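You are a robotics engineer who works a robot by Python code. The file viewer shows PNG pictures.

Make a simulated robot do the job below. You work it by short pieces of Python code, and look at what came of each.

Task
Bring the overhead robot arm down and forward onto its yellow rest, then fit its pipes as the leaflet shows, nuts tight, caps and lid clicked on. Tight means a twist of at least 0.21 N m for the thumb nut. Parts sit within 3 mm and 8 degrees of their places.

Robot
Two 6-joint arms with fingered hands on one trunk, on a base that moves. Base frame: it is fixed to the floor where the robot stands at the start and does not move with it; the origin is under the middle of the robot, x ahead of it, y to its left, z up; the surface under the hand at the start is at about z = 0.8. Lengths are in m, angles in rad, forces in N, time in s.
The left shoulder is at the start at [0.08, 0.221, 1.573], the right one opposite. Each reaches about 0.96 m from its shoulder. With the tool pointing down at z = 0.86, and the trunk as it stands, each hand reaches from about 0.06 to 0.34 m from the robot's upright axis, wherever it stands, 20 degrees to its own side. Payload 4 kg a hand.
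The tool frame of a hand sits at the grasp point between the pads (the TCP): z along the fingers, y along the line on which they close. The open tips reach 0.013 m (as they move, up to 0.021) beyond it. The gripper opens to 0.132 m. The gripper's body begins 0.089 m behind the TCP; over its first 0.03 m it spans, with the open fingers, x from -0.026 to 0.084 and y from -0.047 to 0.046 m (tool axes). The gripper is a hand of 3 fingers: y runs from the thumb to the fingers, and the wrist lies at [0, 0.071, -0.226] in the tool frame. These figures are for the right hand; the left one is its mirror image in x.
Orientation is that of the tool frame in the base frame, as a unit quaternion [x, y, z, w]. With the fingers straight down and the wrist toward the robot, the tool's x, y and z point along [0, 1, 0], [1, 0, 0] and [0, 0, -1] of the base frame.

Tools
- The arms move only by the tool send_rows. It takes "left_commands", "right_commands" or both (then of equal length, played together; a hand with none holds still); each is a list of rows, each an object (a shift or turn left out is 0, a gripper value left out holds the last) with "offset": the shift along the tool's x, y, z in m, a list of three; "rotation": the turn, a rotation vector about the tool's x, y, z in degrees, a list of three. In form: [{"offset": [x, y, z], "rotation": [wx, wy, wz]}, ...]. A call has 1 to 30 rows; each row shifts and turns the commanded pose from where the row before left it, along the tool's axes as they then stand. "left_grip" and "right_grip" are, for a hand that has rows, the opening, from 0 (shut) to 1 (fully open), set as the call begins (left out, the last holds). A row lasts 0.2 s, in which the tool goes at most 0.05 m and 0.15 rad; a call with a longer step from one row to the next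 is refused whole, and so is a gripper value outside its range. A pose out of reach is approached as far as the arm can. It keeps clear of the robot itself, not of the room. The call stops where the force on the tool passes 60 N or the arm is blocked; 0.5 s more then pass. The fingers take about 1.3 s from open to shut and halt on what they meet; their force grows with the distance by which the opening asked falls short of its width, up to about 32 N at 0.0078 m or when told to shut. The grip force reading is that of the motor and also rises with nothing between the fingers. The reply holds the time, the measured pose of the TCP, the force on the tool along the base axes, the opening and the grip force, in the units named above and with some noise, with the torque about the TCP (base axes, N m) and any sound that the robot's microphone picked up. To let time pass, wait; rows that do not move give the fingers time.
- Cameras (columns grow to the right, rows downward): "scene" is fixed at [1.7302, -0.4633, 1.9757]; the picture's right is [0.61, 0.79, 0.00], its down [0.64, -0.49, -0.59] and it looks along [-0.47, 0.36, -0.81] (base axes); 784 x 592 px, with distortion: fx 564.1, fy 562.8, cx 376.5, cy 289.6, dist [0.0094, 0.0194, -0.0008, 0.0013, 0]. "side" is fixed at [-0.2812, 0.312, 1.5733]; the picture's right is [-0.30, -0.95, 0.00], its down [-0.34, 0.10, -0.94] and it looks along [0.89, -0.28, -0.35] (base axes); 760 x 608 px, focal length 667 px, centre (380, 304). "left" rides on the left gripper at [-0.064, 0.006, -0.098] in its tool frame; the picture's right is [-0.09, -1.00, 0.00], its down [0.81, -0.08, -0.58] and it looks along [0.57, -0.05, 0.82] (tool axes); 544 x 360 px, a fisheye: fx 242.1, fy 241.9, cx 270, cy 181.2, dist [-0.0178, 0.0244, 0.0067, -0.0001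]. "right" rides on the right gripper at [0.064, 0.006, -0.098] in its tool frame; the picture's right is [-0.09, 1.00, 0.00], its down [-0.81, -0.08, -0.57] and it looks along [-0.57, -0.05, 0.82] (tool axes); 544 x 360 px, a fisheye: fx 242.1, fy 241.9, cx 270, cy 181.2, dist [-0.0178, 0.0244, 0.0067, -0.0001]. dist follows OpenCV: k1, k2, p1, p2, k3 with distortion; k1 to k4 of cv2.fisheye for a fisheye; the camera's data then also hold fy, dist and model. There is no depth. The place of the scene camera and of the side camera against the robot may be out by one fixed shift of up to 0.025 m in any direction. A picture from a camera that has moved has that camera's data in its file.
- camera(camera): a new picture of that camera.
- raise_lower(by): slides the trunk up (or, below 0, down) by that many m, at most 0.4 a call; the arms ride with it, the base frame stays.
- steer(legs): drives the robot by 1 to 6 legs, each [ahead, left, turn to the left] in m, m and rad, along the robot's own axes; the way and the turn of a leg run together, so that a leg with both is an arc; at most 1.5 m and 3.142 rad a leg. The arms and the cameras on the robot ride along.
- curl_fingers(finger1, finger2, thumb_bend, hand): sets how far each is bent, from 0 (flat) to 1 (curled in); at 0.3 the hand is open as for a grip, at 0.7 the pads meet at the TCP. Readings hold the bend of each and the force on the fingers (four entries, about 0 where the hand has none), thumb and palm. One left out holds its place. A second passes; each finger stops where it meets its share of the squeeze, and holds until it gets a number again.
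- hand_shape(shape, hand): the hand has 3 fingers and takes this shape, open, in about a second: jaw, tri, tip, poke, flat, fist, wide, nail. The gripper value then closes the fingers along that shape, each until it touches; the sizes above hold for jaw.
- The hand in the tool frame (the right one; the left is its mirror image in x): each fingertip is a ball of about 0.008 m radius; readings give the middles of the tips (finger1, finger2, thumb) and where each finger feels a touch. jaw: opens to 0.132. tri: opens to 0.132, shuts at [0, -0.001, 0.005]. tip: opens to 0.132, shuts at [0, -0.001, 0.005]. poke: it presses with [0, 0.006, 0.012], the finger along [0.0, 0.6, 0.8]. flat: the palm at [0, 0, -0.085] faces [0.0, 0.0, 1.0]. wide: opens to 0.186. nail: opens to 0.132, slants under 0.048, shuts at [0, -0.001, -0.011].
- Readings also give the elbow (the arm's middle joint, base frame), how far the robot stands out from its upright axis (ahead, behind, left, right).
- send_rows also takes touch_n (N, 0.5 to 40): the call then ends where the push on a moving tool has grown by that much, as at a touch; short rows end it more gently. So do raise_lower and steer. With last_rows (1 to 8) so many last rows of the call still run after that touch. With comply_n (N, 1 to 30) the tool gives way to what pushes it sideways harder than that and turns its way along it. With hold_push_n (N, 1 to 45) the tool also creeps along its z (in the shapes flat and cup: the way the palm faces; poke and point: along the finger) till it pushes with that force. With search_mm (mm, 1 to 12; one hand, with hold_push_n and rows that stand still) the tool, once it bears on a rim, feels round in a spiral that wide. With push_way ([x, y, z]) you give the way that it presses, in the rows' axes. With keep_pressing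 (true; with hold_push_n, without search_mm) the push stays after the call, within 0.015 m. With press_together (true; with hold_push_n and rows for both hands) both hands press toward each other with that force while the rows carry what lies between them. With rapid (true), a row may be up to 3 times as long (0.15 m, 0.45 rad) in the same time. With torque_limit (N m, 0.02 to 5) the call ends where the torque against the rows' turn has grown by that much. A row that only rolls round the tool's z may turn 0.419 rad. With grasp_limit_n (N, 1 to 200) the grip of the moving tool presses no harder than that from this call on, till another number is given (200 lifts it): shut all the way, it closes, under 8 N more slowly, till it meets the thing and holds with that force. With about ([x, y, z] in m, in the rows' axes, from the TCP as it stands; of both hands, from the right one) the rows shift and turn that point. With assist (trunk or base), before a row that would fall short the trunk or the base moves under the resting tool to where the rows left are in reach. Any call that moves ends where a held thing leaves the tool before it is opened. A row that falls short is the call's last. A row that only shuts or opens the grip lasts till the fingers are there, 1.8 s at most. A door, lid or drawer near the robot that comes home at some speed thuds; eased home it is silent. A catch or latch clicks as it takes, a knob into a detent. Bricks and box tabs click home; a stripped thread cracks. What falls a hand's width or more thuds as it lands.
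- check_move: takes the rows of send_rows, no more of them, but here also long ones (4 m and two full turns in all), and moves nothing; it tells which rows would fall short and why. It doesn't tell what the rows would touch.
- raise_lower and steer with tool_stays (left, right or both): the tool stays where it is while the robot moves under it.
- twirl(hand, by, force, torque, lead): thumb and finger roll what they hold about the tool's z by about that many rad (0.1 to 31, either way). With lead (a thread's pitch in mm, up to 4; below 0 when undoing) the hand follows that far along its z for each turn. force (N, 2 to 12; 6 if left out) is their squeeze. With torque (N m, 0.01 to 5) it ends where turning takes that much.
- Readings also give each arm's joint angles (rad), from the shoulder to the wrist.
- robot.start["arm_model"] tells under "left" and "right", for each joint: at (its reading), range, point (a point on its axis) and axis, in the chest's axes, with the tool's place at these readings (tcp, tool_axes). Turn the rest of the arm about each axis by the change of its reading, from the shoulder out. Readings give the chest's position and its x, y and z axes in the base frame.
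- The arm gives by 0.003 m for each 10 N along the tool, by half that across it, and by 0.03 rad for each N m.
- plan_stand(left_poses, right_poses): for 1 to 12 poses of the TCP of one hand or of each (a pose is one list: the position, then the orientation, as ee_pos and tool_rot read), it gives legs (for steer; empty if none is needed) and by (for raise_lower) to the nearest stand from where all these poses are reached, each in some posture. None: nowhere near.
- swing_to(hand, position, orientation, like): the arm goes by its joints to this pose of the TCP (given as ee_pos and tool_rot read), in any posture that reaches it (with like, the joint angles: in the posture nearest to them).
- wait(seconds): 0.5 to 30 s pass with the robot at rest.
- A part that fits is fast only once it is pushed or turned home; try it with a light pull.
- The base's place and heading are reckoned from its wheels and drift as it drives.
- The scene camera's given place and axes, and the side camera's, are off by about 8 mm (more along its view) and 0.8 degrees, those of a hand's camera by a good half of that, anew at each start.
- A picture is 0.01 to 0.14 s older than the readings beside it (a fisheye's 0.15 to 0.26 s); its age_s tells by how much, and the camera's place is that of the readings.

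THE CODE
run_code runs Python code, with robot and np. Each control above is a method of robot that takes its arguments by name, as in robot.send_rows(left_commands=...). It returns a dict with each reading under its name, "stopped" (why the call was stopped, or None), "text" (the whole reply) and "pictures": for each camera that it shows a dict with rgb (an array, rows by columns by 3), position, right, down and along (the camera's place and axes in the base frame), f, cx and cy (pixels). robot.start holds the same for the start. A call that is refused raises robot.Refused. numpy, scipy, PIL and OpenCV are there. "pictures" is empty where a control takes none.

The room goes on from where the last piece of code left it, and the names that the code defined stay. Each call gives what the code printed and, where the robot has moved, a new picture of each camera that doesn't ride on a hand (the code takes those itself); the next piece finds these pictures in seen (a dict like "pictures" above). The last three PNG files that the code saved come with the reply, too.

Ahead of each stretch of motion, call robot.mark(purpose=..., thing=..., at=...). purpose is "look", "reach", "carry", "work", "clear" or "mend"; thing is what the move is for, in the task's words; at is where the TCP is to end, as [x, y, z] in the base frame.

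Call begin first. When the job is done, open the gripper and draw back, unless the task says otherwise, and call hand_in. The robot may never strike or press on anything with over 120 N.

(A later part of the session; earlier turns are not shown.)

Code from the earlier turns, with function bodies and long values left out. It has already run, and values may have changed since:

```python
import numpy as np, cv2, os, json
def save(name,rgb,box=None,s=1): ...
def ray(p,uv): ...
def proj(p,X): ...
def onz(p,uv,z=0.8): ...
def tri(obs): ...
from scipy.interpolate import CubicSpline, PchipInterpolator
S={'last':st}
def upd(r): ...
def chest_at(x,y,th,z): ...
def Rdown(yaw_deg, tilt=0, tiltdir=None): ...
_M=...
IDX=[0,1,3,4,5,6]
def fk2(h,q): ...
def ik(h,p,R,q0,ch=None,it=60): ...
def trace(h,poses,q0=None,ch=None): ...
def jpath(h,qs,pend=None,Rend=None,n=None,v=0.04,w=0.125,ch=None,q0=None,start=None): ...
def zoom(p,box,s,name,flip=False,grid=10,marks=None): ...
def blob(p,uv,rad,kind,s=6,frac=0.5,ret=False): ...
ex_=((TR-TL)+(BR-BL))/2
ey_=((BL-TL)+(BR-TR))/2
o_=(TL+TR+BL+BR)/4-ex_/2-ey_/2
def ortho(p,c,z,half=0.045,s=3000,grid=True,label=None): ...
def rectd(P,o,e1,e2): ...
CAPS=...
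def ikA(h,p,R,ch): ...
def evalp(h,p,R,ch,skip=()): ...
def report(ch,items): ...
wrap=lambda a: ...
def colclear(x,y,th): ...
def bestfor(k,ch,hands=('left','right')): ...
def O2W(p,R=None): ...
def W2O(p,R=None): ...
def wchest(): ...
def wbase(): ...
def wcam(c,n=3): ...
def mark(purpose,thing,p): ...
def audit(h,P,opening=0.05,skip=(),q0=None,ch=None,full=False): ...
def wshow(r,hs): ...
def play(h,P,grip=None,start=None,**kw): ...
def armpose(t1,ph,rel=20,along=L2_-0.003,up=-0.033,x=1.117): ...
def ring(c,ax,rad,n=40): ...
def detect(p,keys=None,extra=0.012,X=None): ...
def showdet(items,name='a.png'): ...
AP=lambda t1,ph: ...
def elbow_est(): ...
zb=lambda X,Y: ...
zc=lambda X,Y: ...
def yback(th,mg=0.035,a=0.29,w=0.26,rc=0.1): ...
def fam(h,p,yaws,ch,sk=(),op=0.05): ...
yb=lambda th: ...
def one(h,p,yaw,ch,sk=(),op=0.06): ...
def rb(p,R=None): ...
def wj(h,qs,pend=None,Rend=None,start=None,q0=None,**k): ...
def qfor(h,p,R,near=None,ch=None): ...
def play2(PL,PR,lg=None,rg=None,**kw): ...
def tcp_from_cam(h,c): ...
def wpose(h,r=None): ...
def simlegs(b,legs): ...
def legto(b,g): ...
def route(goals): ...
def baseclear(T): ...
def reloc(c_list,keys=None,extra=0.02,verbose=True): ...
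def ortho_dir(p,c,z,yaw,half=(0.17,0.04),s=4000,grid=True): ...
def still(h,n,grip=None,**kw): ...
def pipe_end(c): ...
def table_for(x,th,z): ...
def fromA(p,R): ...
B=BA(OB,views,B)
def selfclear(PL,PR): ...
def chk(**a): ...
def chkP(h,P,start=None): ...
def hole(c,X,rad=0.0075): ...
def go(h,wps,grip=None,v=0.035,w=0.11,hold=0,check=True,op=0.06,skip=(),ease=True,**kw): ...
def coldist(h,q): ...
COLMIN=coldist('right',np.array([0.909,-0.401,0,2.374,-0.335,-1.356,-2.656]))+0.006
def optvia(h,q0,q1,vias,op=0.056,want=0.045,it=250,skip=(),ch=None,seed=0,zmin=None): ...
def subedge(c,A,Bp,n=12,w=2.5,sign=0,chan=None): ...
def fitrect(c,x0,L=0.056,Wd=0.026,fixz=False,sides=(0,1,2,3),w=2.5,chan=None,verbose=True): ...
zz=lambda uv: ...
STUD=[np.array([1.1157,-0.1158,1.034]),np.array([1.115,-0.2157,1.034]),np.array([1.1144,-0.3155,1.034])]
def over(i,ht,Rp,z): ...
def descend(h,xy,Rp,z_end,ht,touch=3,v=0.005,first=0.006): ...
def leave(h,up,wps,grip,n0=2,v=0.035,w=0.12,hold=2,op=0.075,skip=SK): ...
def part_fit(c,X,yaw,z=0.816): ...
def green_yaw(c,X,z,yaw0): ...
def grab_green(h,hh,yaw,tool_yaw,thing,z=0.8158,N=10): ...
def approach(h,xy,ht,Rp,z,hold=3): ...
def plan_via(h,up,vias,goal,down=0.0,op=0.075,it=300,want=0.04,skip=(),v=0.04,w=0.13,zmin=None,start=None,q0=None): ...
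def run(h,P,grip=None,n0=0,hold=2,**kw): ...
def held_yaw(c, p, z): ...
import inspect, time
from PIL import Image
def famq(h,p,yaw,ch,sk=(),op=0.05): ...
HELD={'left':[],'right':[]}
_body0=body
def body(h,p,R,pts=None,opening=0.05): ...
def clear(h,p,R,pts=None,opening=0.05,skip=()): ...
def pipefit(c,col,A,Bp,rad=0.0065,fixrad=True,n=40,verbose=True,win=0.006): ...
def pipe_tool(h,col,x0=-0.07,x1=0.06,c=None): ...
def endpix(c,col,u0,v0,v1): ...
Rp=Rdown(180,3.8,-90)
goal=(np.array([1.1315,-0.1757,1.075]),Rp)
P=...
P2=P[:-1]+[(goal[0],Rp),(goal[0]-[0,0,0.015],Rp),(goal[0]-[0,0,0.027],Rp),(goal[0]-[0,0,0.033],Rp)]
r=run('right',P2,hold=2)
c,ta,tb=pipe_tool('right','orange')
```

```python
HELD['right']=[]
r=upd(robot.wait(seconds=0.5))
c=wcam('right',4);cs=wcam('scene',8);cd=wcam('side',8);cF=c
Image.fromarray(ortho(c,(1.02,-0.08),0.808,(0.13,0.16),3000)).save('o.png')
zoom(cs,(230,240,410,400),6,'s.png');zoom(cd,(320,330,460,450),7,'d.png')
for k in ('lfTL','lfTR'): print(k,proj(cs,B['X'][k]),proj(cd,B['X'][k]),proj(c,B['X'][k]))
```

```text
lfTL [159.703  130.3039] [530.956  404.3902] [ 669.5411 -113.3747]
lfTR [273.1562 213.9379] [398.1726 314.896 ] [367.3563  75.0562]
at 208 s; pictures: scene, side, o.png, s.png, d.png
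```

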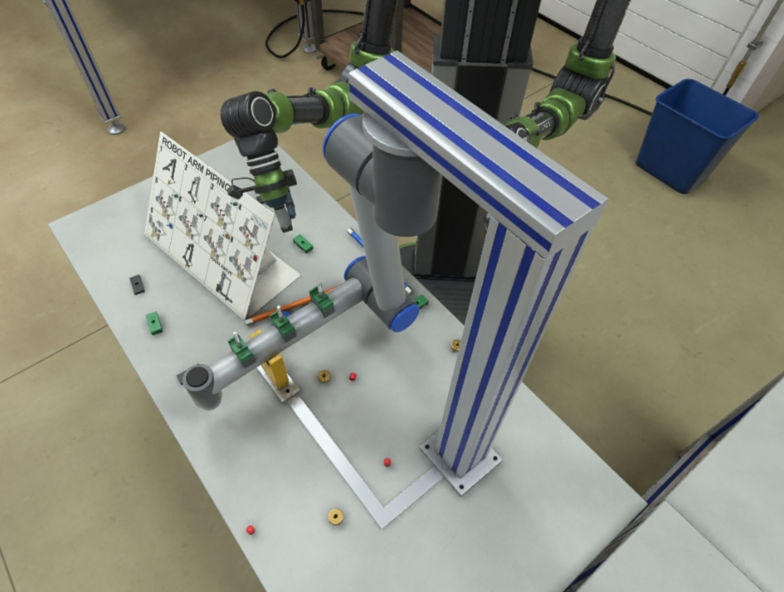

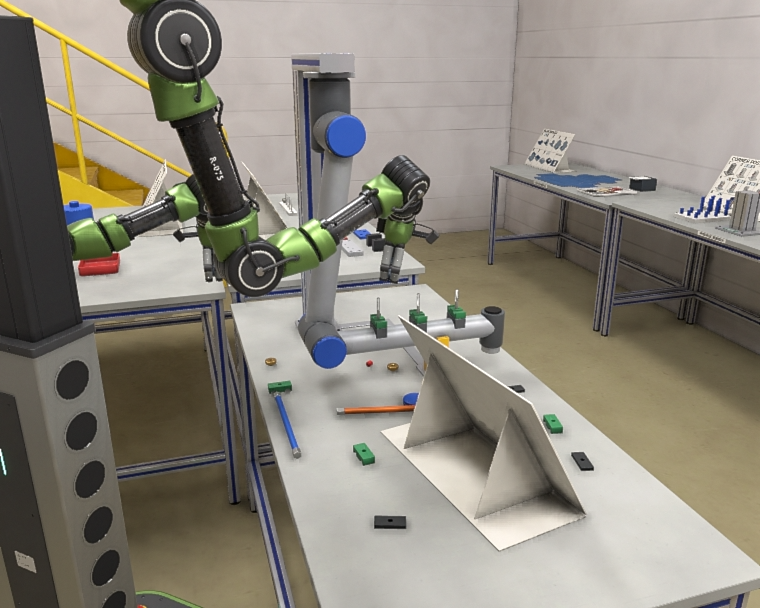

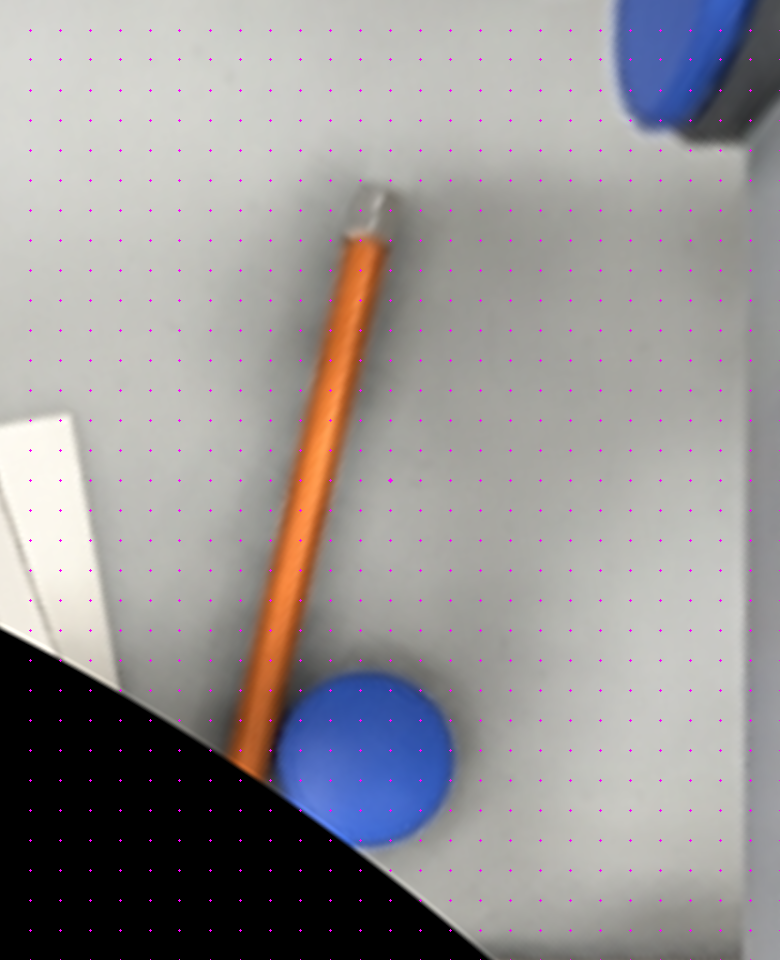

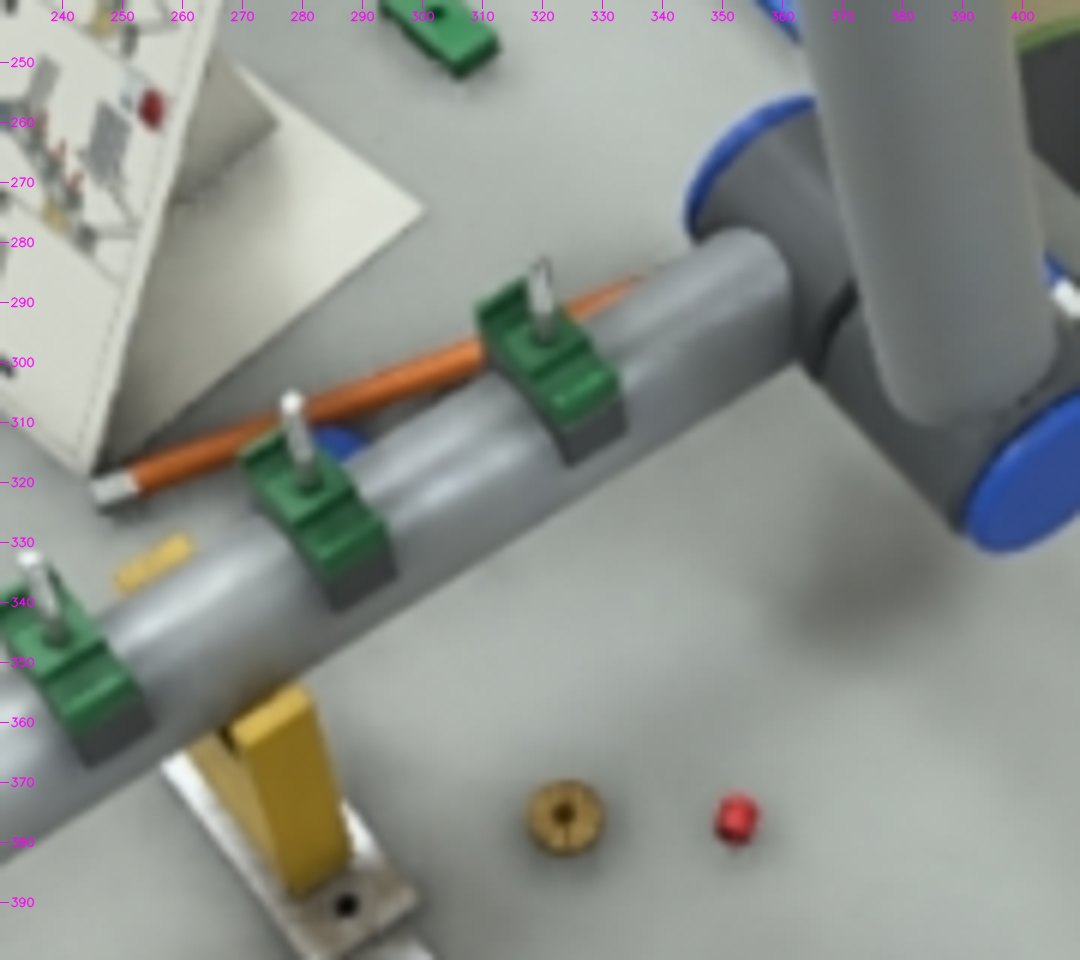

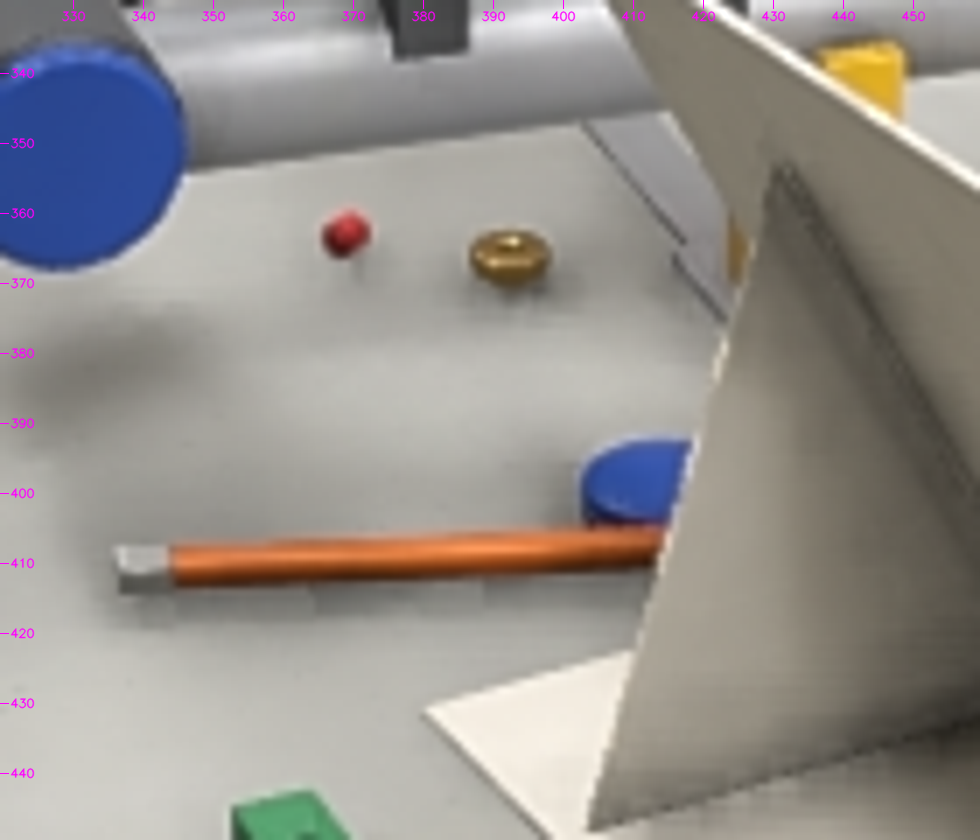

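```python
print('leaf',o_,o_+ex_,o_+ex_+ey_,o_+ey_)
a,b,_=pipefit(cF,'orange',(1.011,-0.005,0.809),(0.975,-0.165,0.809),fixrad=False);print(a,b,np.degrees(np.arctan2(*(a-b)[[1,0]])))
print('ends scene',onz(cs,(247,321.5),0.81),onz(cs,(252,320),0.81),'side',onz(cd,(336.3,410.5),0.81),onz(cd,(344,410.5),0.81))
print('lid',onz(cF,blob(cF,proj(cF,[1.012,-0.173,0.81]),26,'blue') if blob(cF,proj(cF,[1.012,-0.173,0.81]),26,'blue') is not None else (220,15),0.812))
print('cap1',tri([(cs,(352.3,376.5)),(cd,(368.8,363))]))
for i in range(3):
    CAPS['c%d'%(i+1)]=((1.095,STUD[i][1],0.970),(1.135,STUD[i][1],0.970),0.016)
CAPS['elbow']=((1.095,0.013,0.929),(1.22,0.013,0.929),0.048)
SK=('s1','s2','s3','fore','c1','c2','c3')
ch=wchest()
def test(h,p,R,op=0.058,sk=()):
    out=[]
    for q,mg,pts in ikA(h,np.array(p),R,ch):
        if q[5]>0: continue
        out.append((round(float(mg),2),clear(h,np.array(p),R,pts,op,sk),round(float(coldist(h,q)),3),q.round(2).tolist()))
    return out
for tl in (0,4,6,8,10):
    print('pick',tl,test('right',(0.9896,-0.1004,0.799),Rdown(-13,tl,-13)))
for tl in (0,8,12,16):
  for y in (-0.2,-0.232):
    print('place',tl,y,[test('right',(1.1315-0.01*np.sin(np.radians(tl))*-1,y,z),Rdown(0,tl,0),sk=SK) for z in (0.98,1.06)])
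```

```text
leaf [ 0.5022 -0.171   1.0654] [ 0.92   -0.0977  1.0653] [ 0.9483 -0.2474  0.8043] [ 0.5304 -0.3206  0.8044]
pipefit n 77 rad 0.00669 res mm 0.061
[ 1.0117 -0.0051  0.809 ] [ 0.9745 -0.1649  0.809 ] 76.90655661608423
ends scene [ 0.9567 -0.2442  0.81  ] [ 0.9605 -0.2323  0.81  ] side [1.0132 0.0144 0.81  ] [ 1.0079 -0.0023  0.81  ]
lid [ 1.0078 -0.1724  0.812 ]
cap1 (array([ 1.2354, -0.1297,  0.8069]), [0.0002, 0.0002])
pick 0 []
pick 4 []
pick 6 []
pick 8 [(0.49, (0.02, 'wrist-c1'), 0.36, [0.4, 0.43, 0.0, 0.52, -0.44, -1.35, -0.72])]
pick 10 [(0.55, (0.027, 'wrist-c1'), 0.348, [0.41, 0.4, 0.0, 0.59, -0.42, -1.34, -0.75])]
place 0 -0.2 [[], [(0.06, (0.012, 'fore-upper'), 0.439, [0.2, 0.72, 0.0, 0.83, -0.59, -1.95, -1.05])]]
place 0 -0.232 [[], [(0.18, (0.014, 'fore-sh'), 0.474, [0.23, 0.87, 0.0, 0.56, -0.58, -1.83, -1.0])]]
place 8 -0.2 [[(0.34, (0.035, 'fore-upper'), 0.44, [0.25, 0.72, 0.0, 0.62, -0.46, -1.67, -0.95])], [(0.08, (0.032, 'fore-upper'), 0.421, [0.25, 0.65, 0.0, 0.99, -0.49, -1.93, -1.09])]]
place 8 -0.232 [[], [(0.17, (0.037, 'fore-sh'), 0.451, [0.27, 0.76, 0.0, 0.79, -0.48, -1.84, -1.07])]]
place 12 -0.2 [[(0.34, (0.047, 'fore-upper'), 0.427, [0.27, 0.67, 0.0, 0.72, -0.41, -1.66, -0.98])], [(0.09, (0.041, 'fore-upper'), 0.412, [0.27, 0.62, 0.0, 1.05, -0.43, -1.91, -1.1])]]
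place 12 -0.232 [[], [(0.18, (0.048, 'fore-sh'), 0.442, [0.3, 0.72, 0.0, 0.86, -0.43, -1.83, -1.09])]]
place 16 -0.2 [[(0.36, (0.057, 'fore-upper'), 0.416, [0.29, 0.62, 0.0, 0.8, -0.36, -1.65, -1.01])], [(0.11, (0.052, 'fore-upper'), 0.405, [0.29, 0.59, 0.0, 1.1, -0.38, -1.89, -1.11])]]
place 16 -0.232 [[(0.47, (0.036, 'fing-restL'), 0.458, [0.32, 0.79, 0.0, 0.5, -0.36, -1.51, -0.99])], [(0.19, (0.059, 'fore-sh'), 0.433, [0.32, 0.69, 0.0, 0.93, -0.37, -1.82, -1.11])]]
at 208 s; pictures: none, as the robot has not moved
```

```python
def tool_plane(c,p,R,uv,x):
    v=R.T@ray(c,uv);o=R.T@(c['position']-p);return o+v*(x-o[0])/v[0]
p,R=wpose('right')
for nm,uv,x in [('th tip open',(432/2,378/2),0),('th j2',(360/2,425/2),0),('th j1',(212/2,478/2),0.008),('f j2',(757/2,298/2),0.02),('f j1',(892/2,378/2),0.022),('f tip',(655/2,318/2),0.012),
   ('closed th j2',(405/2,418/2),0),('closed th j1',(250/2,460/2),0.008),('closed f j2',(697/2,296/2),0.02),('closed f j1',(843/2,363/2),0.022)]:
    print(nm,tool_plane(cF,p,R,uv,x).round(4))
```

```text
th tip open [ 0.     -0.0258 -0.0138]
th j2 [ 0.     -0.0399 -0.0294]
th j1 [ 0.008  -0.0646 -0.053 ]
f j2 [ 0.02    0.0459 -0.0233]
f j1 [ 0.022   0.0582 -0.0547]
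f tip [ 0.012   0.0263 -0.015 ]
closed th j2 [ 0.     -0.0294 -0.0278]
closed th j1 [ 0.008  -0.0569 -0.0478]
closed f j2 [ 0.02    0.0336 -0.021 ]
closed f j1 [ 0.022   0.0511 -0.0495]
at 210 s; pictures: none, as the robot has not moved
```

```python
SHAPE={'left':'nail','right':'nail'}
def body(h,p,R,pts=None,opening=0.05):
    P,r,nm=_body0(h,p,R,pts,opening)
    if SHAPE[h]=='nail' and opening<0.05:
        o=opening;loc=[((0.012,o/2+.008,-.011),.008),((-0.012,o/2+.008,-.011),.008),((0,-o/2-.008,-.012),.009),((0.012,.048+.29*o,-.052),.013),((-0.012,.048+.29*o,-.052),.013),((0,-.054-.3*o,-.05),.013),((0,.04,-0.075),.022),((0,-.045,-0.075),.014)]
        P[5:13]=[p+R@np.array(a) for a,_ in loc];r[5:13]=[b for _,b in loc]
    if HELD[h]:
        P=np.r_[P,[p+R@np.array(a) for a,_ in HELD[h]]];r=np.r_[r,[b for _,b in HELD[h]]];nm=nm+['held']*len(HELD[h])
    return P,r,nm
ax=np.array([np.cos(np.radians(76.9)),np.sin(np.radians(76.9)),0]);OC=np.array([1.0125,-0.001,0])-0.119*ax;print(OC,OC+0.016*ax)
Rk=Rdown(-13.1,6,-13.1)
for x in (0.99,1.0,1.01,1.02):
  for y in (-0.1,-0.08,-0.06):
    print(x,y,[ (lambda t:(t[0][0],t[0][1][0]) if t else None)(test('right',(x,y,z),Rk,op=0.03)) for z in (1.08,1.04,1.0,0.96,0.92,0.88)])
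ch=chest_at(*wbase(),1.54)
print([test('right',(0.989,-0.101,z),Rk,op=0.03) for z in (0.88,0.84,0.799)])
ch=wchest()
```

```text
[ 0.9855 -0.1169  0.    ] [ 0.9892 -0.1013  0.    ]
0.99 -0.1 [None, None, None, (0.06, 0.009), (0.17, 0.009), (0.3, 0.015)]
0.99 -0.08 [None, None, None, (0.04, 0.012), (0.15, 0.017), (0.27, 0.027)]
0.99 -0.06 [None, None, None, (0.02, 0.021), (0.13, 0.028), (0.24, 0.029)]
1.0 -0.1 [None, None, None, (0.06, 0.019), (0.17, 0.017), (0.29, 0.021)]
1.0 -0.08 [None, None, None, (0.04, 0.022), (0.14, 0.021), (0.26, 0.021)]
1.0 -0.06 [None, None, None, (0.01, 0.03), (0.12, 0.03), (0.24, 0.021)]
1.01 -0.1 [None, None, None, (0.05, 0.028), (0.17, 0.008), (0.29, 0.011)]
1.01 -0.08 [None, None, None, (0.03, 0.031), (0.14, 0.012), (0.26, 0.011)]
1.01 -0.06 [None, None, None, (0.01, 0.039), (0.12, 0.022), (0.23, 0.011)]
1.02 -0.1 [None, None, None, (0.05, 0.026), (0.16, -0.0), (0.29, 0.002)]
1.02 -0.08 [None, None, None, (0.03, 0.028), (0.14, 0.003), (0.26, 0.002)]
1.02 -0.06 [None, None, None, (0.0, 0.035), (0.11, 0.015), (0.23, 0.002)]
[[(0.16, (0.013, 'hand-leaf'), 0.279, [0.4, 0.2, 0.0, 1.29, -0.47, -1.85, -0.95])], [(0.28, (0.023, 'hand-leaf'), 0.291, [0.39, 0.23, 0.0, 1.12, -0.46, -1.73, -0.89])], [(0.42, (0.014, 'wrist-c1'), 0.312, [0.39, 0.29, 0.0, 0.91, -0.45, -1.59, -0.82])]]
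at 210 s; pictures: none, as the robot has not moved
```

```python
def optvia2(h,q0,q1,vias,op=0.03,want=0.03,it=600,skip=(),ch=None,seed=0,ns=36,jm=0.07,wt=0.3,extra=None):
    ch=ch or wchest();cp,cR=ch;rg=_M[h][5];rng=np.random.default_rng(seed)
    def cost(V):
        Q=np.array([q0]+list(V)+[q1]);d=np.abs(np.diff(Q,axis=0)).max(1)+1e-3;T=np.r_[0,np.cumsum(d)]
        f=PchipInterpolator(T,Q);ts=np.unique(np.concatenate([np.linspace(T[i],T[i+1],ns//(len(Q)-1)+1) for i in range(len(Q)-1)]))
        c=0;Pp=[];mc=9;qs=f(ts)
        for i,q in enumerate(qs):
            p,R,pts,_=fk2(h,q);p=cR@p+cp;R=cR@R;Pp.append(p)
            if i in(0,len(qs)-1): continue
            cl_=clear(h,p,R,pts@cR.T+cp,op,skip)[0];mc=min(mc,cl_)
            c+=3000*max(want-cl_,0)**2+100*max(jm-np.minimum(q-rg[:,0],rg[:,1]-q)[IDX].min(),0)**2+3000*max(COLMIN-coldist(h,q),0)**2+wt*(1+R[2,2])
            if extra: c+=extra(p,R)
        Pp=np.array(Pp);D=np.diff(Pp,axis=0);L=np.linalg.norm(D,axis=1);U=D/(L[:,None]+2e-3)
        return c+2*L.sum()+0.15*np.linalg.norm(np.diff(Q,axis=0),axis=1).sum()+0.1*(np.diff(U,axis=0)**2).sum(),mc
    V=np.array(vias,float);best,mc=cost(V);sg=0.05
    for i in range(it):
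        N=V+rng.normal(size=V.shape)*sg*(rng.random(V.shape)<0.25);N[:,2]=0;c,m=cost(N)
        if c<best: V,best,mc=N,c,m;sg=min(sg*1.3,0.15)
        else: sg=max(sg*0.97,0.015)
    print('cost',round(best,3),'minclear',mc);return V
q0=np.array(S['last']['right_joint angles']);Hh=np.array([0.998,-0.075,0.895])
qH=qfor('right',Hh,Rk,near=[0.4,0.2,0,1.3,-0.47,-1.8,-0.95])
v1=ik('right',np.array([1.02,-0.075,1.07]),Rdown(235,10,-70),[0.5,0.2,0,1.7,0.3,-1.8,1.1],ch)[0]
v2=ik('right',np.array([1.015,-0.07,1.0]),Rdown(315,12,-50),[0.45,0.2,0,1.5,-0.2,-1.9,-0.3],ch)[0]
v3=ik('right',np.array([1.005,-0.065,0.94]),Rdown(345,8,-30),qH,ch)[0]
print(np.round([q0,v1,v2,v3,qH],2))
t0=time.time();V=optvia2('right',q0,qH,[v1,v2,v3],it=900);print(time.time()-t0)
P=wj('right',list(V)+[qH],Hh,Rk,v=0.025,w=0.14)
audit('right',P,0.03,full=True);print(chkP('right',P))
```

```text
[[ 0.63  0.15  0.    1.89  0.58 -1.7   2.45]
 [ 0.52  0.11  0.    1.81  0.65 -2.01  1.16]
 [ 0.36  0.13  0.    1.62 -0.2  -2.01 -0.38]
 [ 0.32  0.11  0.    1.44 -0.44 -1.92 -0.85]
 [ 0.35  0.18  0.    1.21 -0.45 -1.79 -0.86]]
cost 1.43 minclear 0.029
76.6907286643982
0 [ 0.995 -0.099  1.103] [ 0.6   0.15  0.    1.85  0.57 -1.7   2.39] 0.0 (0.058, 'fing-leaf')
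1 [ 0.996 -0.095  1.088] [ 0.58  0.14  0.    1.83  0.57 -1.72  2.27] 0.0 (0.051, 'fing-leaf')
2 [ 0.998 -0.091  1.074] [ 0.56  0.13  0.    1.8   0.57 -1.74  2.15] 0.0 (0.048, 'fing-leaf')
3 [ 1.001 -0.088  1.06 ] [ 0.54  0.13  0.    1.77  0.57 -1.75  2.02] 0.0 (0.046, 'fing-leaf')
4 [ 1.004 -0.085  1.048] [ 0.52  0.12  0.    1.75  0.57 -1.77  1.89] 0.0 (0.041, 'fing-leaf')
5 [ 1.008 -0.083  1.037] [ 0.51  0.11  0.    1.73  0.57 -1.78  1.76] 0.0 (0.035, 'fing-leaf')
6 [ 1.012 -0.083  1.027] [ 0.5   0.1   0.    1.71  0.57 -1.8   1.63] 0.0 (0.032, 'fing-leaf')
7 [ 1.016 -0.083  1.019] [ 0.49  0.09  0.    1.7   0.56 -1.81  1.49] 0.0 (0.033, 'fing-leaf')
8 [ 1.019 -0.084  1.011] [ 0.48  0.08  0.    1.68  0.54 -1.82  1.35] 0.0 (0.035, 'fing-leaf')
9 [ 1.02  -0.085  1.004] [ 0.48  0.07  0.    1.67  0.52 -1.84  1.21] 0.0 (0.038, 'fing-leaf')
10 [ 1.02  -0.086  0.997] [ 0.47  0.06  0.    1.67  0.48 -1.85  1.07] 0.0 (0.04, 'fing-leaf')
11 [ 1.019 -0.087  0.991] [ 0.47  0.05  0.    1.66  0.44 -1.87  0.93] 0.0 (0.043, 'fing-leaf')
12 [ 1.017 -0.087  0.984] [ 0.46  0.04  0.    1.65  0.39 -1.88  0.78] 0.0 (0.043, 'fing-elbow')
13 [ 1.015 -0.086  0.979] [ 0.46  0.03  0.    1.65  0.33 -1.89  0.64] 0.0 (0.043, 'fing-elbow')
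14 [ 1.012 -0.084  0.973] [ 0.46  0.03  0.    1.64  0.27 -1.9   0.5 ] 0.0 (0.046, 'fing-elbow')
15 [ 1.008 -0.082  0.967] [ 0.46  0.02  0.    1.63  0.21 -1.91  0.36] 0.0 (0.045, 'hand-leaf')
16 [ 1.004 -0.078  0.962] [ 0.45  0.01  0.    1.63  0.14 -1.92  0.22] 0.0 (0.041, 'hand-leaf')
17 [ 1.    -0.074  0.956] [ 0.45  0.01  0.    1.62  0.07 -1.93  0.08] 0.0 (0.039, 'hand-leaf')
18 [ 0.996 -0.069  0.951] [ 0.44  0.    0.    1.61 -0.   -1.93 -0.05] 0.0 (0.037, 'hand-leaf')
19 [ 0.992 -0.063  0.946] [ 0.43 -0.    0.    1.6  -0.07 -1.94 -0.19] 0.0 (0.035, 'hand-leaf')
20 [ 0.988 -0.057  0.941] [ 0.43 -0.    0.    1.59 -0.14 -1.94 -0.32] 0.0 (0.034, 'hand-leaf')
21 [ 0.984 -0.051  0.937] [ 0.41 -0.    0.    1.57 -0.21 -1.93 -0.45] 0.0 (0.034, 'hand-leaf')
22 [ 0.983 -0.049  0.935] [ 0.39 -0.    0.    1.56 -0.29 -1.92 -0.56] 0.0 (0.035, 'hand-leaf')
23 [ 0.983 -0.048  0.934] [ 0.36  0.    0.    1.55 -0.37 -1.9  -0.66] 0.0 (0.036, 'hand-leaf')
24 [ 0.983 -0.048  0.933] [ 0.33  0.01  0.    1.54 -0.44 -1.88 -0.77] 0.0 (0.037, 'hand-leaf')
25 [ 0.983 -0.049  0.93 ] [ 0.3   0.01  0.    1.52 -0.52 -1.85 -0.86] 0.0 (0.037, 'fing-elbow')
26 [ 0.988 -0.058  0.913] [ 0.31  0.07  0.    1.4  -0.52 -1.81 -0.88] 0.0 (0.031, 'fing-elbow')
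27 [ 0.995 -0.07   0.901] [ 0.33  0.14  0.    1.28 -0.48 -1.8  -0.87] 0.0 (0.03, 'fing-c1')
28 [ 0.998 -0.075  0.895] [ 0.35  0.18  0.    1.21 -0.45 -1.79 -0.86] 0.0 (0.027, 'fing-c1')
right rows 29 ikerr 0.0 jointmargin 0.07 max dq 0.14 clear (0.027, 'fing-c1', 28) qend [ 0.35  0.18  0.    1.21 -0.45 -1.79 -0.86]
True
at 212 s; pictures: scene, side
```

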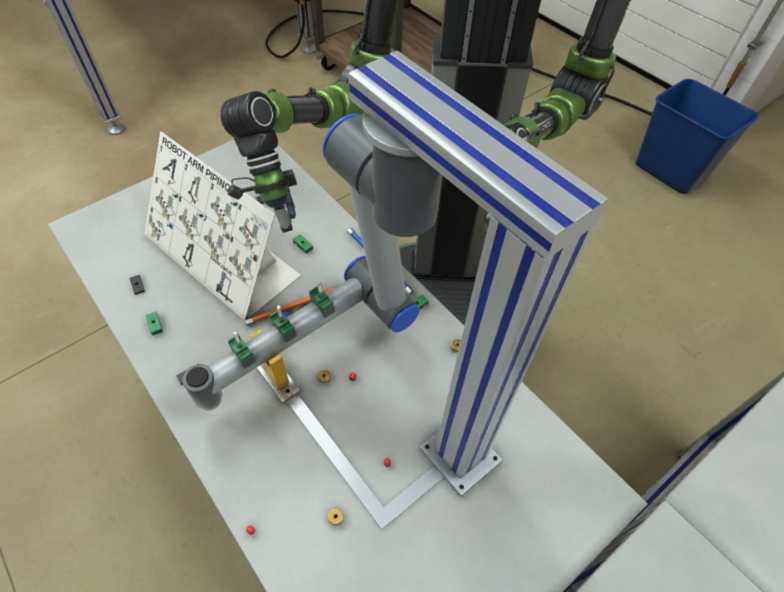

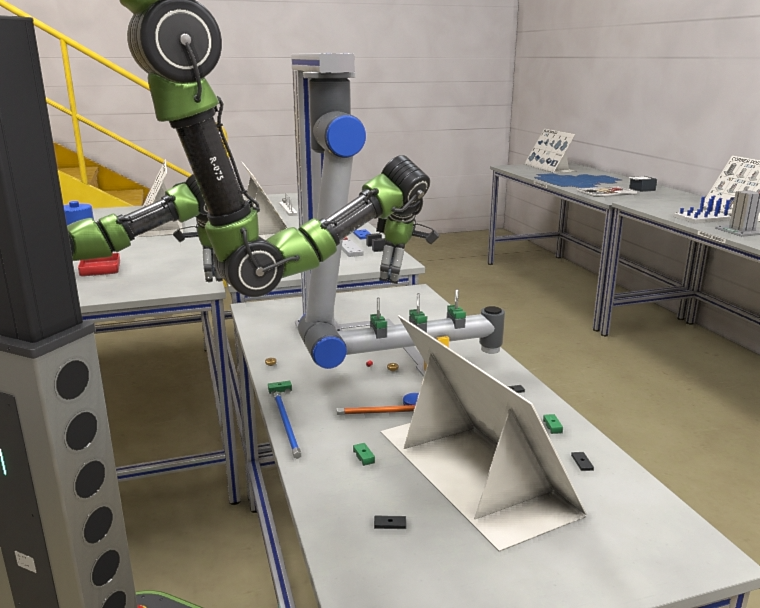

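```python
Pin=P
HELD['right']=[((x,0,-0.0095+0.03*x),0.009) for x in np.arange(-0.121,0.155,0.025)]
Rq=Rdown(0,10,0)
st0=np.array([0.997,-0.085,0.875]);R0=Rdown(-10,6,-13)
qa=qfor('right',st0,R0,near=qH);gl=np.array([1.1335,-0.2,1.058]);qb=qfor('right',gl,Rq,near=qH)
print(test('right',st0,R0,op=0.011),test('right',gl,Rq,op=0.011))
w1=ik('right',np.array([1.01,-0.11,0.96]),Rdown(-5,9,-30),qa,ch)[0]
w2=ik('right',np.array([1.045,-0.19,1.04]),Rdown(0,14,-40),w1,ch)[0]
w3=ik('right',np.array([1.10,-0.205,1.075]),Rdown(0,13,-30),w2,ch)[0]
print(np.round([qa,w1,w2,w3,qb],2))
W=optvia2('right',qa,qb,[w1,w2,w3],op=0.011,want=0.028,it=700,ns=28,wt=0.5)
Pout=jpath('right',list(W)+[qb],gl,Rq,ch=ch,q0=qa,start=(st0,R0),v=0.02,w=0.06)
audit('right',Pout,0.011,q0=qa,full=True)
print([ (round(np.degrees(np.arcsin(R[2,0])),1),round(np.degrees(np.arcsin(R[2,1])),1),round(np.degrees(np.arctan2(R[1,1],R[0,1])),1)) for _,R in Pout])
HELD['right']=[]
```

```text
[(0.31, (0.023, 'held-leaf'), 0.286, [0.35, 0.22, 0.0, 1.1, -0.47, -1.7, -0.88])] [(0.09, (0.025, 'held-s1'), 0.417, [0.26, 0.63, 0.0, 1.01, -0.46, -1.92, -1.09])]
[[ 0.35  0.22  0.    1.1  -0.47 -1.69 -0.88]
 [ 0.35  0.19  0.    1.4  -0.51 -1.83 -1.04]
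 [ 0.36  0.36  0.    1.4  -0.54 -1.84 -1.16]
 [ 0.29  0.5   0.    1.27 -0.51 -1.92 -1.13]
 [ 0.26  0.63  0.    1.01 -0.46 -1.91 -1.09]]
cost 1.106 minclear 0.027
0 [ 0.998 -0.079  0.883] [ 0.34  0.21  0.    1.14 -0.48 -1.73 -0.91] 0.0 (0.027, 'held-leaf')
1 [ 0.999 -0.07   0.9  ] [ 0.32  0.19  0.    1.2  -0.49 -1.81 -0.96] 0.0 (0.03, 'fing-c1')
2 [ 1.002 -0.064  0.918] [ 0.31  0.19  0.    1.27 -0.5  -1.87 -1.01] 0.0 (0.027, 'fing-c1')
3 [ 1.006 -0.062  0.937] [ 0.31  0.18  0.    1.33 -0.5  -1.92 -1.07] 0.0 (0.028, 'held-elbow')
4 [ 1.013 -0.071  0.951] [ 0.32  0.2   0.    1.35 -0.49 -1.93 -1.11] 0.0 (0.028, 'fing-c1')
5 [ 1.02  -0.085  0.962] [ 0.33  0.22  0.    1.36 -0.48 -1.93 -1.12] 0.0 (0.028, 'held-elbow')
6 [ 1.026 -0.099  0.974] [ 0.34  0.24  0.    1.37 -0.47 -1.93 -1.14] 0.0 (0.029, 'fing-leaf')
7 [ 1.032 -0.112  0.987] [ 0.35  0.27  0.    1.37 -0.45 -1.93 -1.14] 0.0 (0.028, 'fing-leaf')
8 [ 1.037 -0.126  0.999] [ 0.36  0.29  0.    1.38 -0.44 -1.93 -1.15] 0.0 (0.031, 'fing-s1')
9 [ 1.042 -0.14   1.012] [ 0.37  0.32  0.    1.38 -0.43 -1.94 -1.16] 0.0 (0.039, 'fing-s1')
10 [ 1.047 -0.153  1.025] [ 0.38  0.34  0.    1.39 -0.42 -1.94 -1.17] 0.0 (0.05, 'fing-s1')
11 [ 1.053 -0.166  1.039] [ 0.38  0.37  0.    1.39 -0.42 -1.94 -1.18] 0.0 (0.051, 'held-s1')
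12 [ 1.059 -0.178  1.053] [ 0.38  0.4   0.    1.38 -0.42 -1.94 -1.2 ] 0.0 (0.05, 'held-s1')
13 [ 1.066 -0.185  1.061] [ 0.36  0.43  0.    1.35 -0.46 -1.94 -1.23] 0.0 (0.049, 'held-s1')
14 [ 1.073 -0.188  1.064] [ 0.33  0.46  0.    1.32 -0.51 -1.93 -1.25] 0.0 (0.047, 'fing-s2')
15 [ 1.085 -0.191  1.066] [ 0.3   0.5   0.    1.26 -0.54 -1.93 -1.26] 0.0 (0.042, 'held-s1')
16 [ 1.104 -0.196  1.069] [ 0.28  0.55  0.    1.17 -0.53 -1.93 -1.24] 0.0 (0.035, 'held-s1')
17 [ 1.122 -0.199  1.066] [ 0.26  0.6   0.    1.08 -0.51 -1.92 -1.17] 0.0 (0.028, 'held-s1')
18 [ 1.131 -0.2    1.061] [ 0.26  0.62  0.    1.03 -0.48 -1.92 -1.11] 0.0 (0.026, 'held-s1')
19 [ 1.134 -0.2    1.058] [ 0.26  0.63  0.    1.01 -0.46 -1.91 -1.09] 0.0001 (0.025, 'held-s1')
right rows 20 ikerr 0.0001 jointmargin 0.07 max dq 0.09 clear (0.025, 'held-s1', 19) qend [ 0.26  0.63  0.    1.01 -0.46 -1.91 -1.09]
[(np.float64(0.5), np.float64(5.1), np.float64(-9.0)), (np.float64(2.0), np.float64(3.7), np.float64(-7.5)), (np.float64(3.5), np.float64(3.1), np.float64(-6.4)), (np.float64(4.8), np.float64(3.4), np.float64(-4.9)), (np.float64(4.9), np.float64(5.1), np.float64(-3.5)), (np.float64(4.3), np.float64(6.7), np.float64(-3.5)), (np.float64(3.5), np.float64(8.3), np.float64(-3.5)), (np.float64(2.8), np.float64(9.8), np.float64(-3.5)), (np.float64(1.9), np.float64(11.2), np.float64(-3.5)), (np.float64(1.1), np.float64(12.6), np.float64(-3.4)), (np.float64(0.2), np.float64(13.8), np.float64(-3.1)), (np.float64(-0.7), np.float64(14.9), np.float64(-2.5)), (np.float64(-1.7), np.float64(15.5), np.float64(-1.4)), (np.float64(-2.4), np.float64(13.4), np.float64(1.0)), (np.float64(-2.4), np.float64(10.8), np.float64(3.1)), (np.float64(-1.8), np.float64(8.7), np.float64(4.9)), (np.float64(-1.1), np.float64(8.3), np.float64(5.4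)), (np.float64(-0.6), np.float64(8.8), np.float64(3.5)), (np.float64(-0.2), np.float64(9.6), np.float64(1.1)), (np.float64(-0.0), np.float64(10.0), np.float64(0.0))]
at 212 s; pictures: none, as the robot has not moved
```

```python
mark('mend','orange pipe',[0.989,-0.101,0.799])
r=run('right',Pin,grip=0.22,hold=1)
if r['stopped'] is None:
    c=wcam('right',3);save('r0.png',c['rgb'],s=2)
    Image.fromarray(ortho_dir(c,(0.989,-0.101),0.809,76.9,(0.16,0.06),3500)).save('o.png')
```

```text
t 218.9 stopped: None base [ 0.9315  0.5124 -0.7354] chest z 1.5865
right p [ 0.9983 -0.0727  0.8951] z [ 0.103 -0.019 -0.994] yaw -13.1 F [0.1, 0.1, -0.3] M [-0.01, -0.04, -0.04] w 0.0286 g 0.1 ff [0.1, 0.1, 0.0, 0.0, 0.0, 0.1] q [0.353, 0.164, 0.0, 1.241, -0.447, -1.799, -0.873]
at 219 s; pictures: scene, side, r0.png, o.png
```

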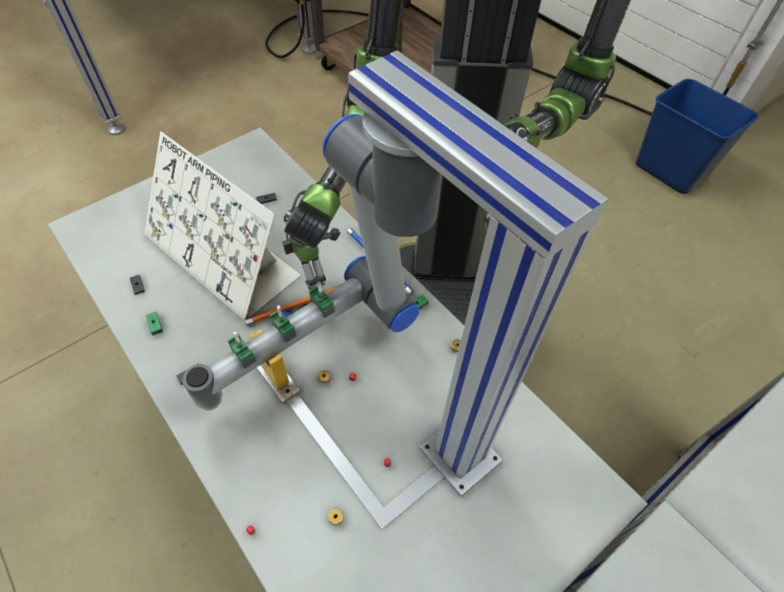

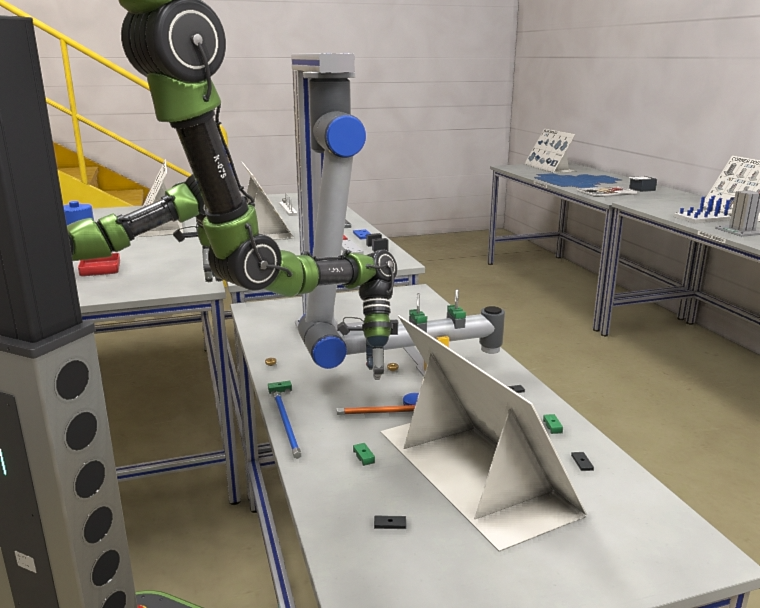

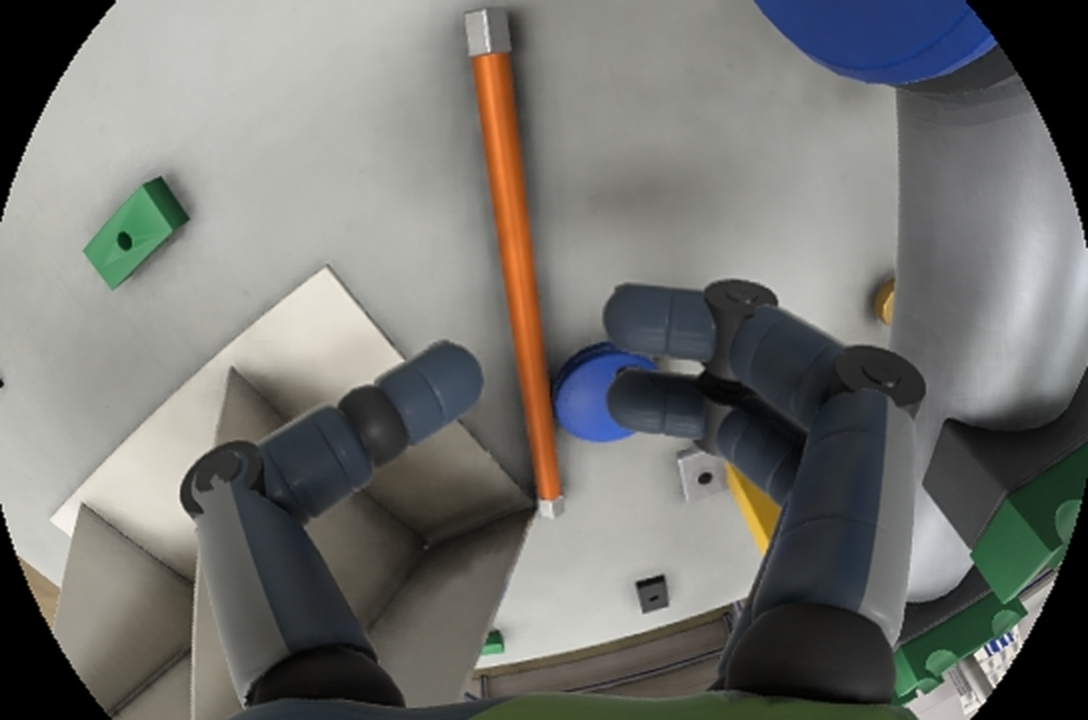

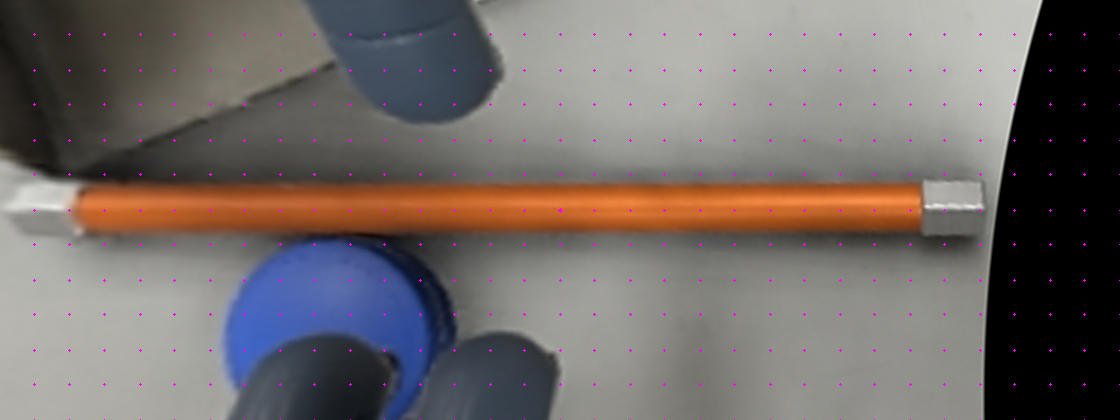

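```python
a,b,_=pipefit(c,'orange',(1.011,-0.005,0.8085),(0.975,-0.165,0.8085),fixrad=False);print(a,b,np.degrees(np.arctan2(*(a-b)[[1,0]])))
d=(a-b)/np.linalg.norm(a-b);G=b+d*((np.array([0.989,-0.101,0.8085])-b)@d);yw=np.degrees(np.arctan2(d[1],d[0]))-90
Rk=Rdown(yw,5,yw);tg=G-Rk@[0,-0.0008,-0.0095];tg[2]=0.802;print(tg)
r=upd(robot.raise_lower(by=-0.04));wshow(r,['right'])
r=go('right',[(tg+[0.002,0.008,0.025],Rk),(tg+[0,0,0.012],Rk),(tg,Rk)],v=0.012,op=0.03,hold=1)
c=wcam('right',3);save('r0.png',c['rgb'],s=2);p,R=wpose('right')
a,b,_=pipefit(c,'orange',G+d*0.04,G-d*0.1,fixrad=False);print(R.T@(a-p),R.T@(b-p))
```

```text
pipefit n 76 rad 0.00682 res mm 0.048
[ 1.0106 -0.0049  0.8085] [ 0.9737 -0.1647  0.8085] 76.98106758630772
[ 0.99   -0.1012  0.802 ]
t 220.0 stopped: None base [ 0.9316  0.5124 -0.7354] chest z 1.5481
right p [ 0.9975 -0.0735  0.8547] z [ 0.103 -0.019 -0.995] yaw -13.1 F [0.5, 0.2, 0.7] M [-0.01, -0.03, -0.01] w 0.0286 g 0.1 ff [0.0, 0.1, 0.0, 0.0, 0.1, 0.0] q [0.353, 0.166, 0.0, 1.236, -0.447, -1.796, -0.871]
right rows 8 ikerr 0.0 jointmargin 0.24 max dq 0.08 clear (0.012, 'wrist-c1', 6) qend [ 0.38  0.34  0.    0.81 -0.46 -1.57 -0.79]
t 222.0 stopped: None base [ 0.9316  0.5124 -0.7354] chest z 1.5481
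right p [ 0.9919 -0.1007  0.8025] z [ 0.089 -0.019 -0.996] yaw -13.1 F [0.4, 0.1, -0.6] M [0.0, 0.0, -0.03] w 0.0286 g 0.1 ff [0.0, 0.0, 0.1, 0.0, 0.0, 0.0] q [0.386, 0.314, 0.0, 0.86, -0.459, -1.581, -0.801]
pipefit n 73 rad 0.00663 res mm 0.116
[ 0.0391 -0.0028 -0.0063] [-0.1009 -0.0028 -0.0064]
at 222 s; pictures: scene, side, r0.png
```

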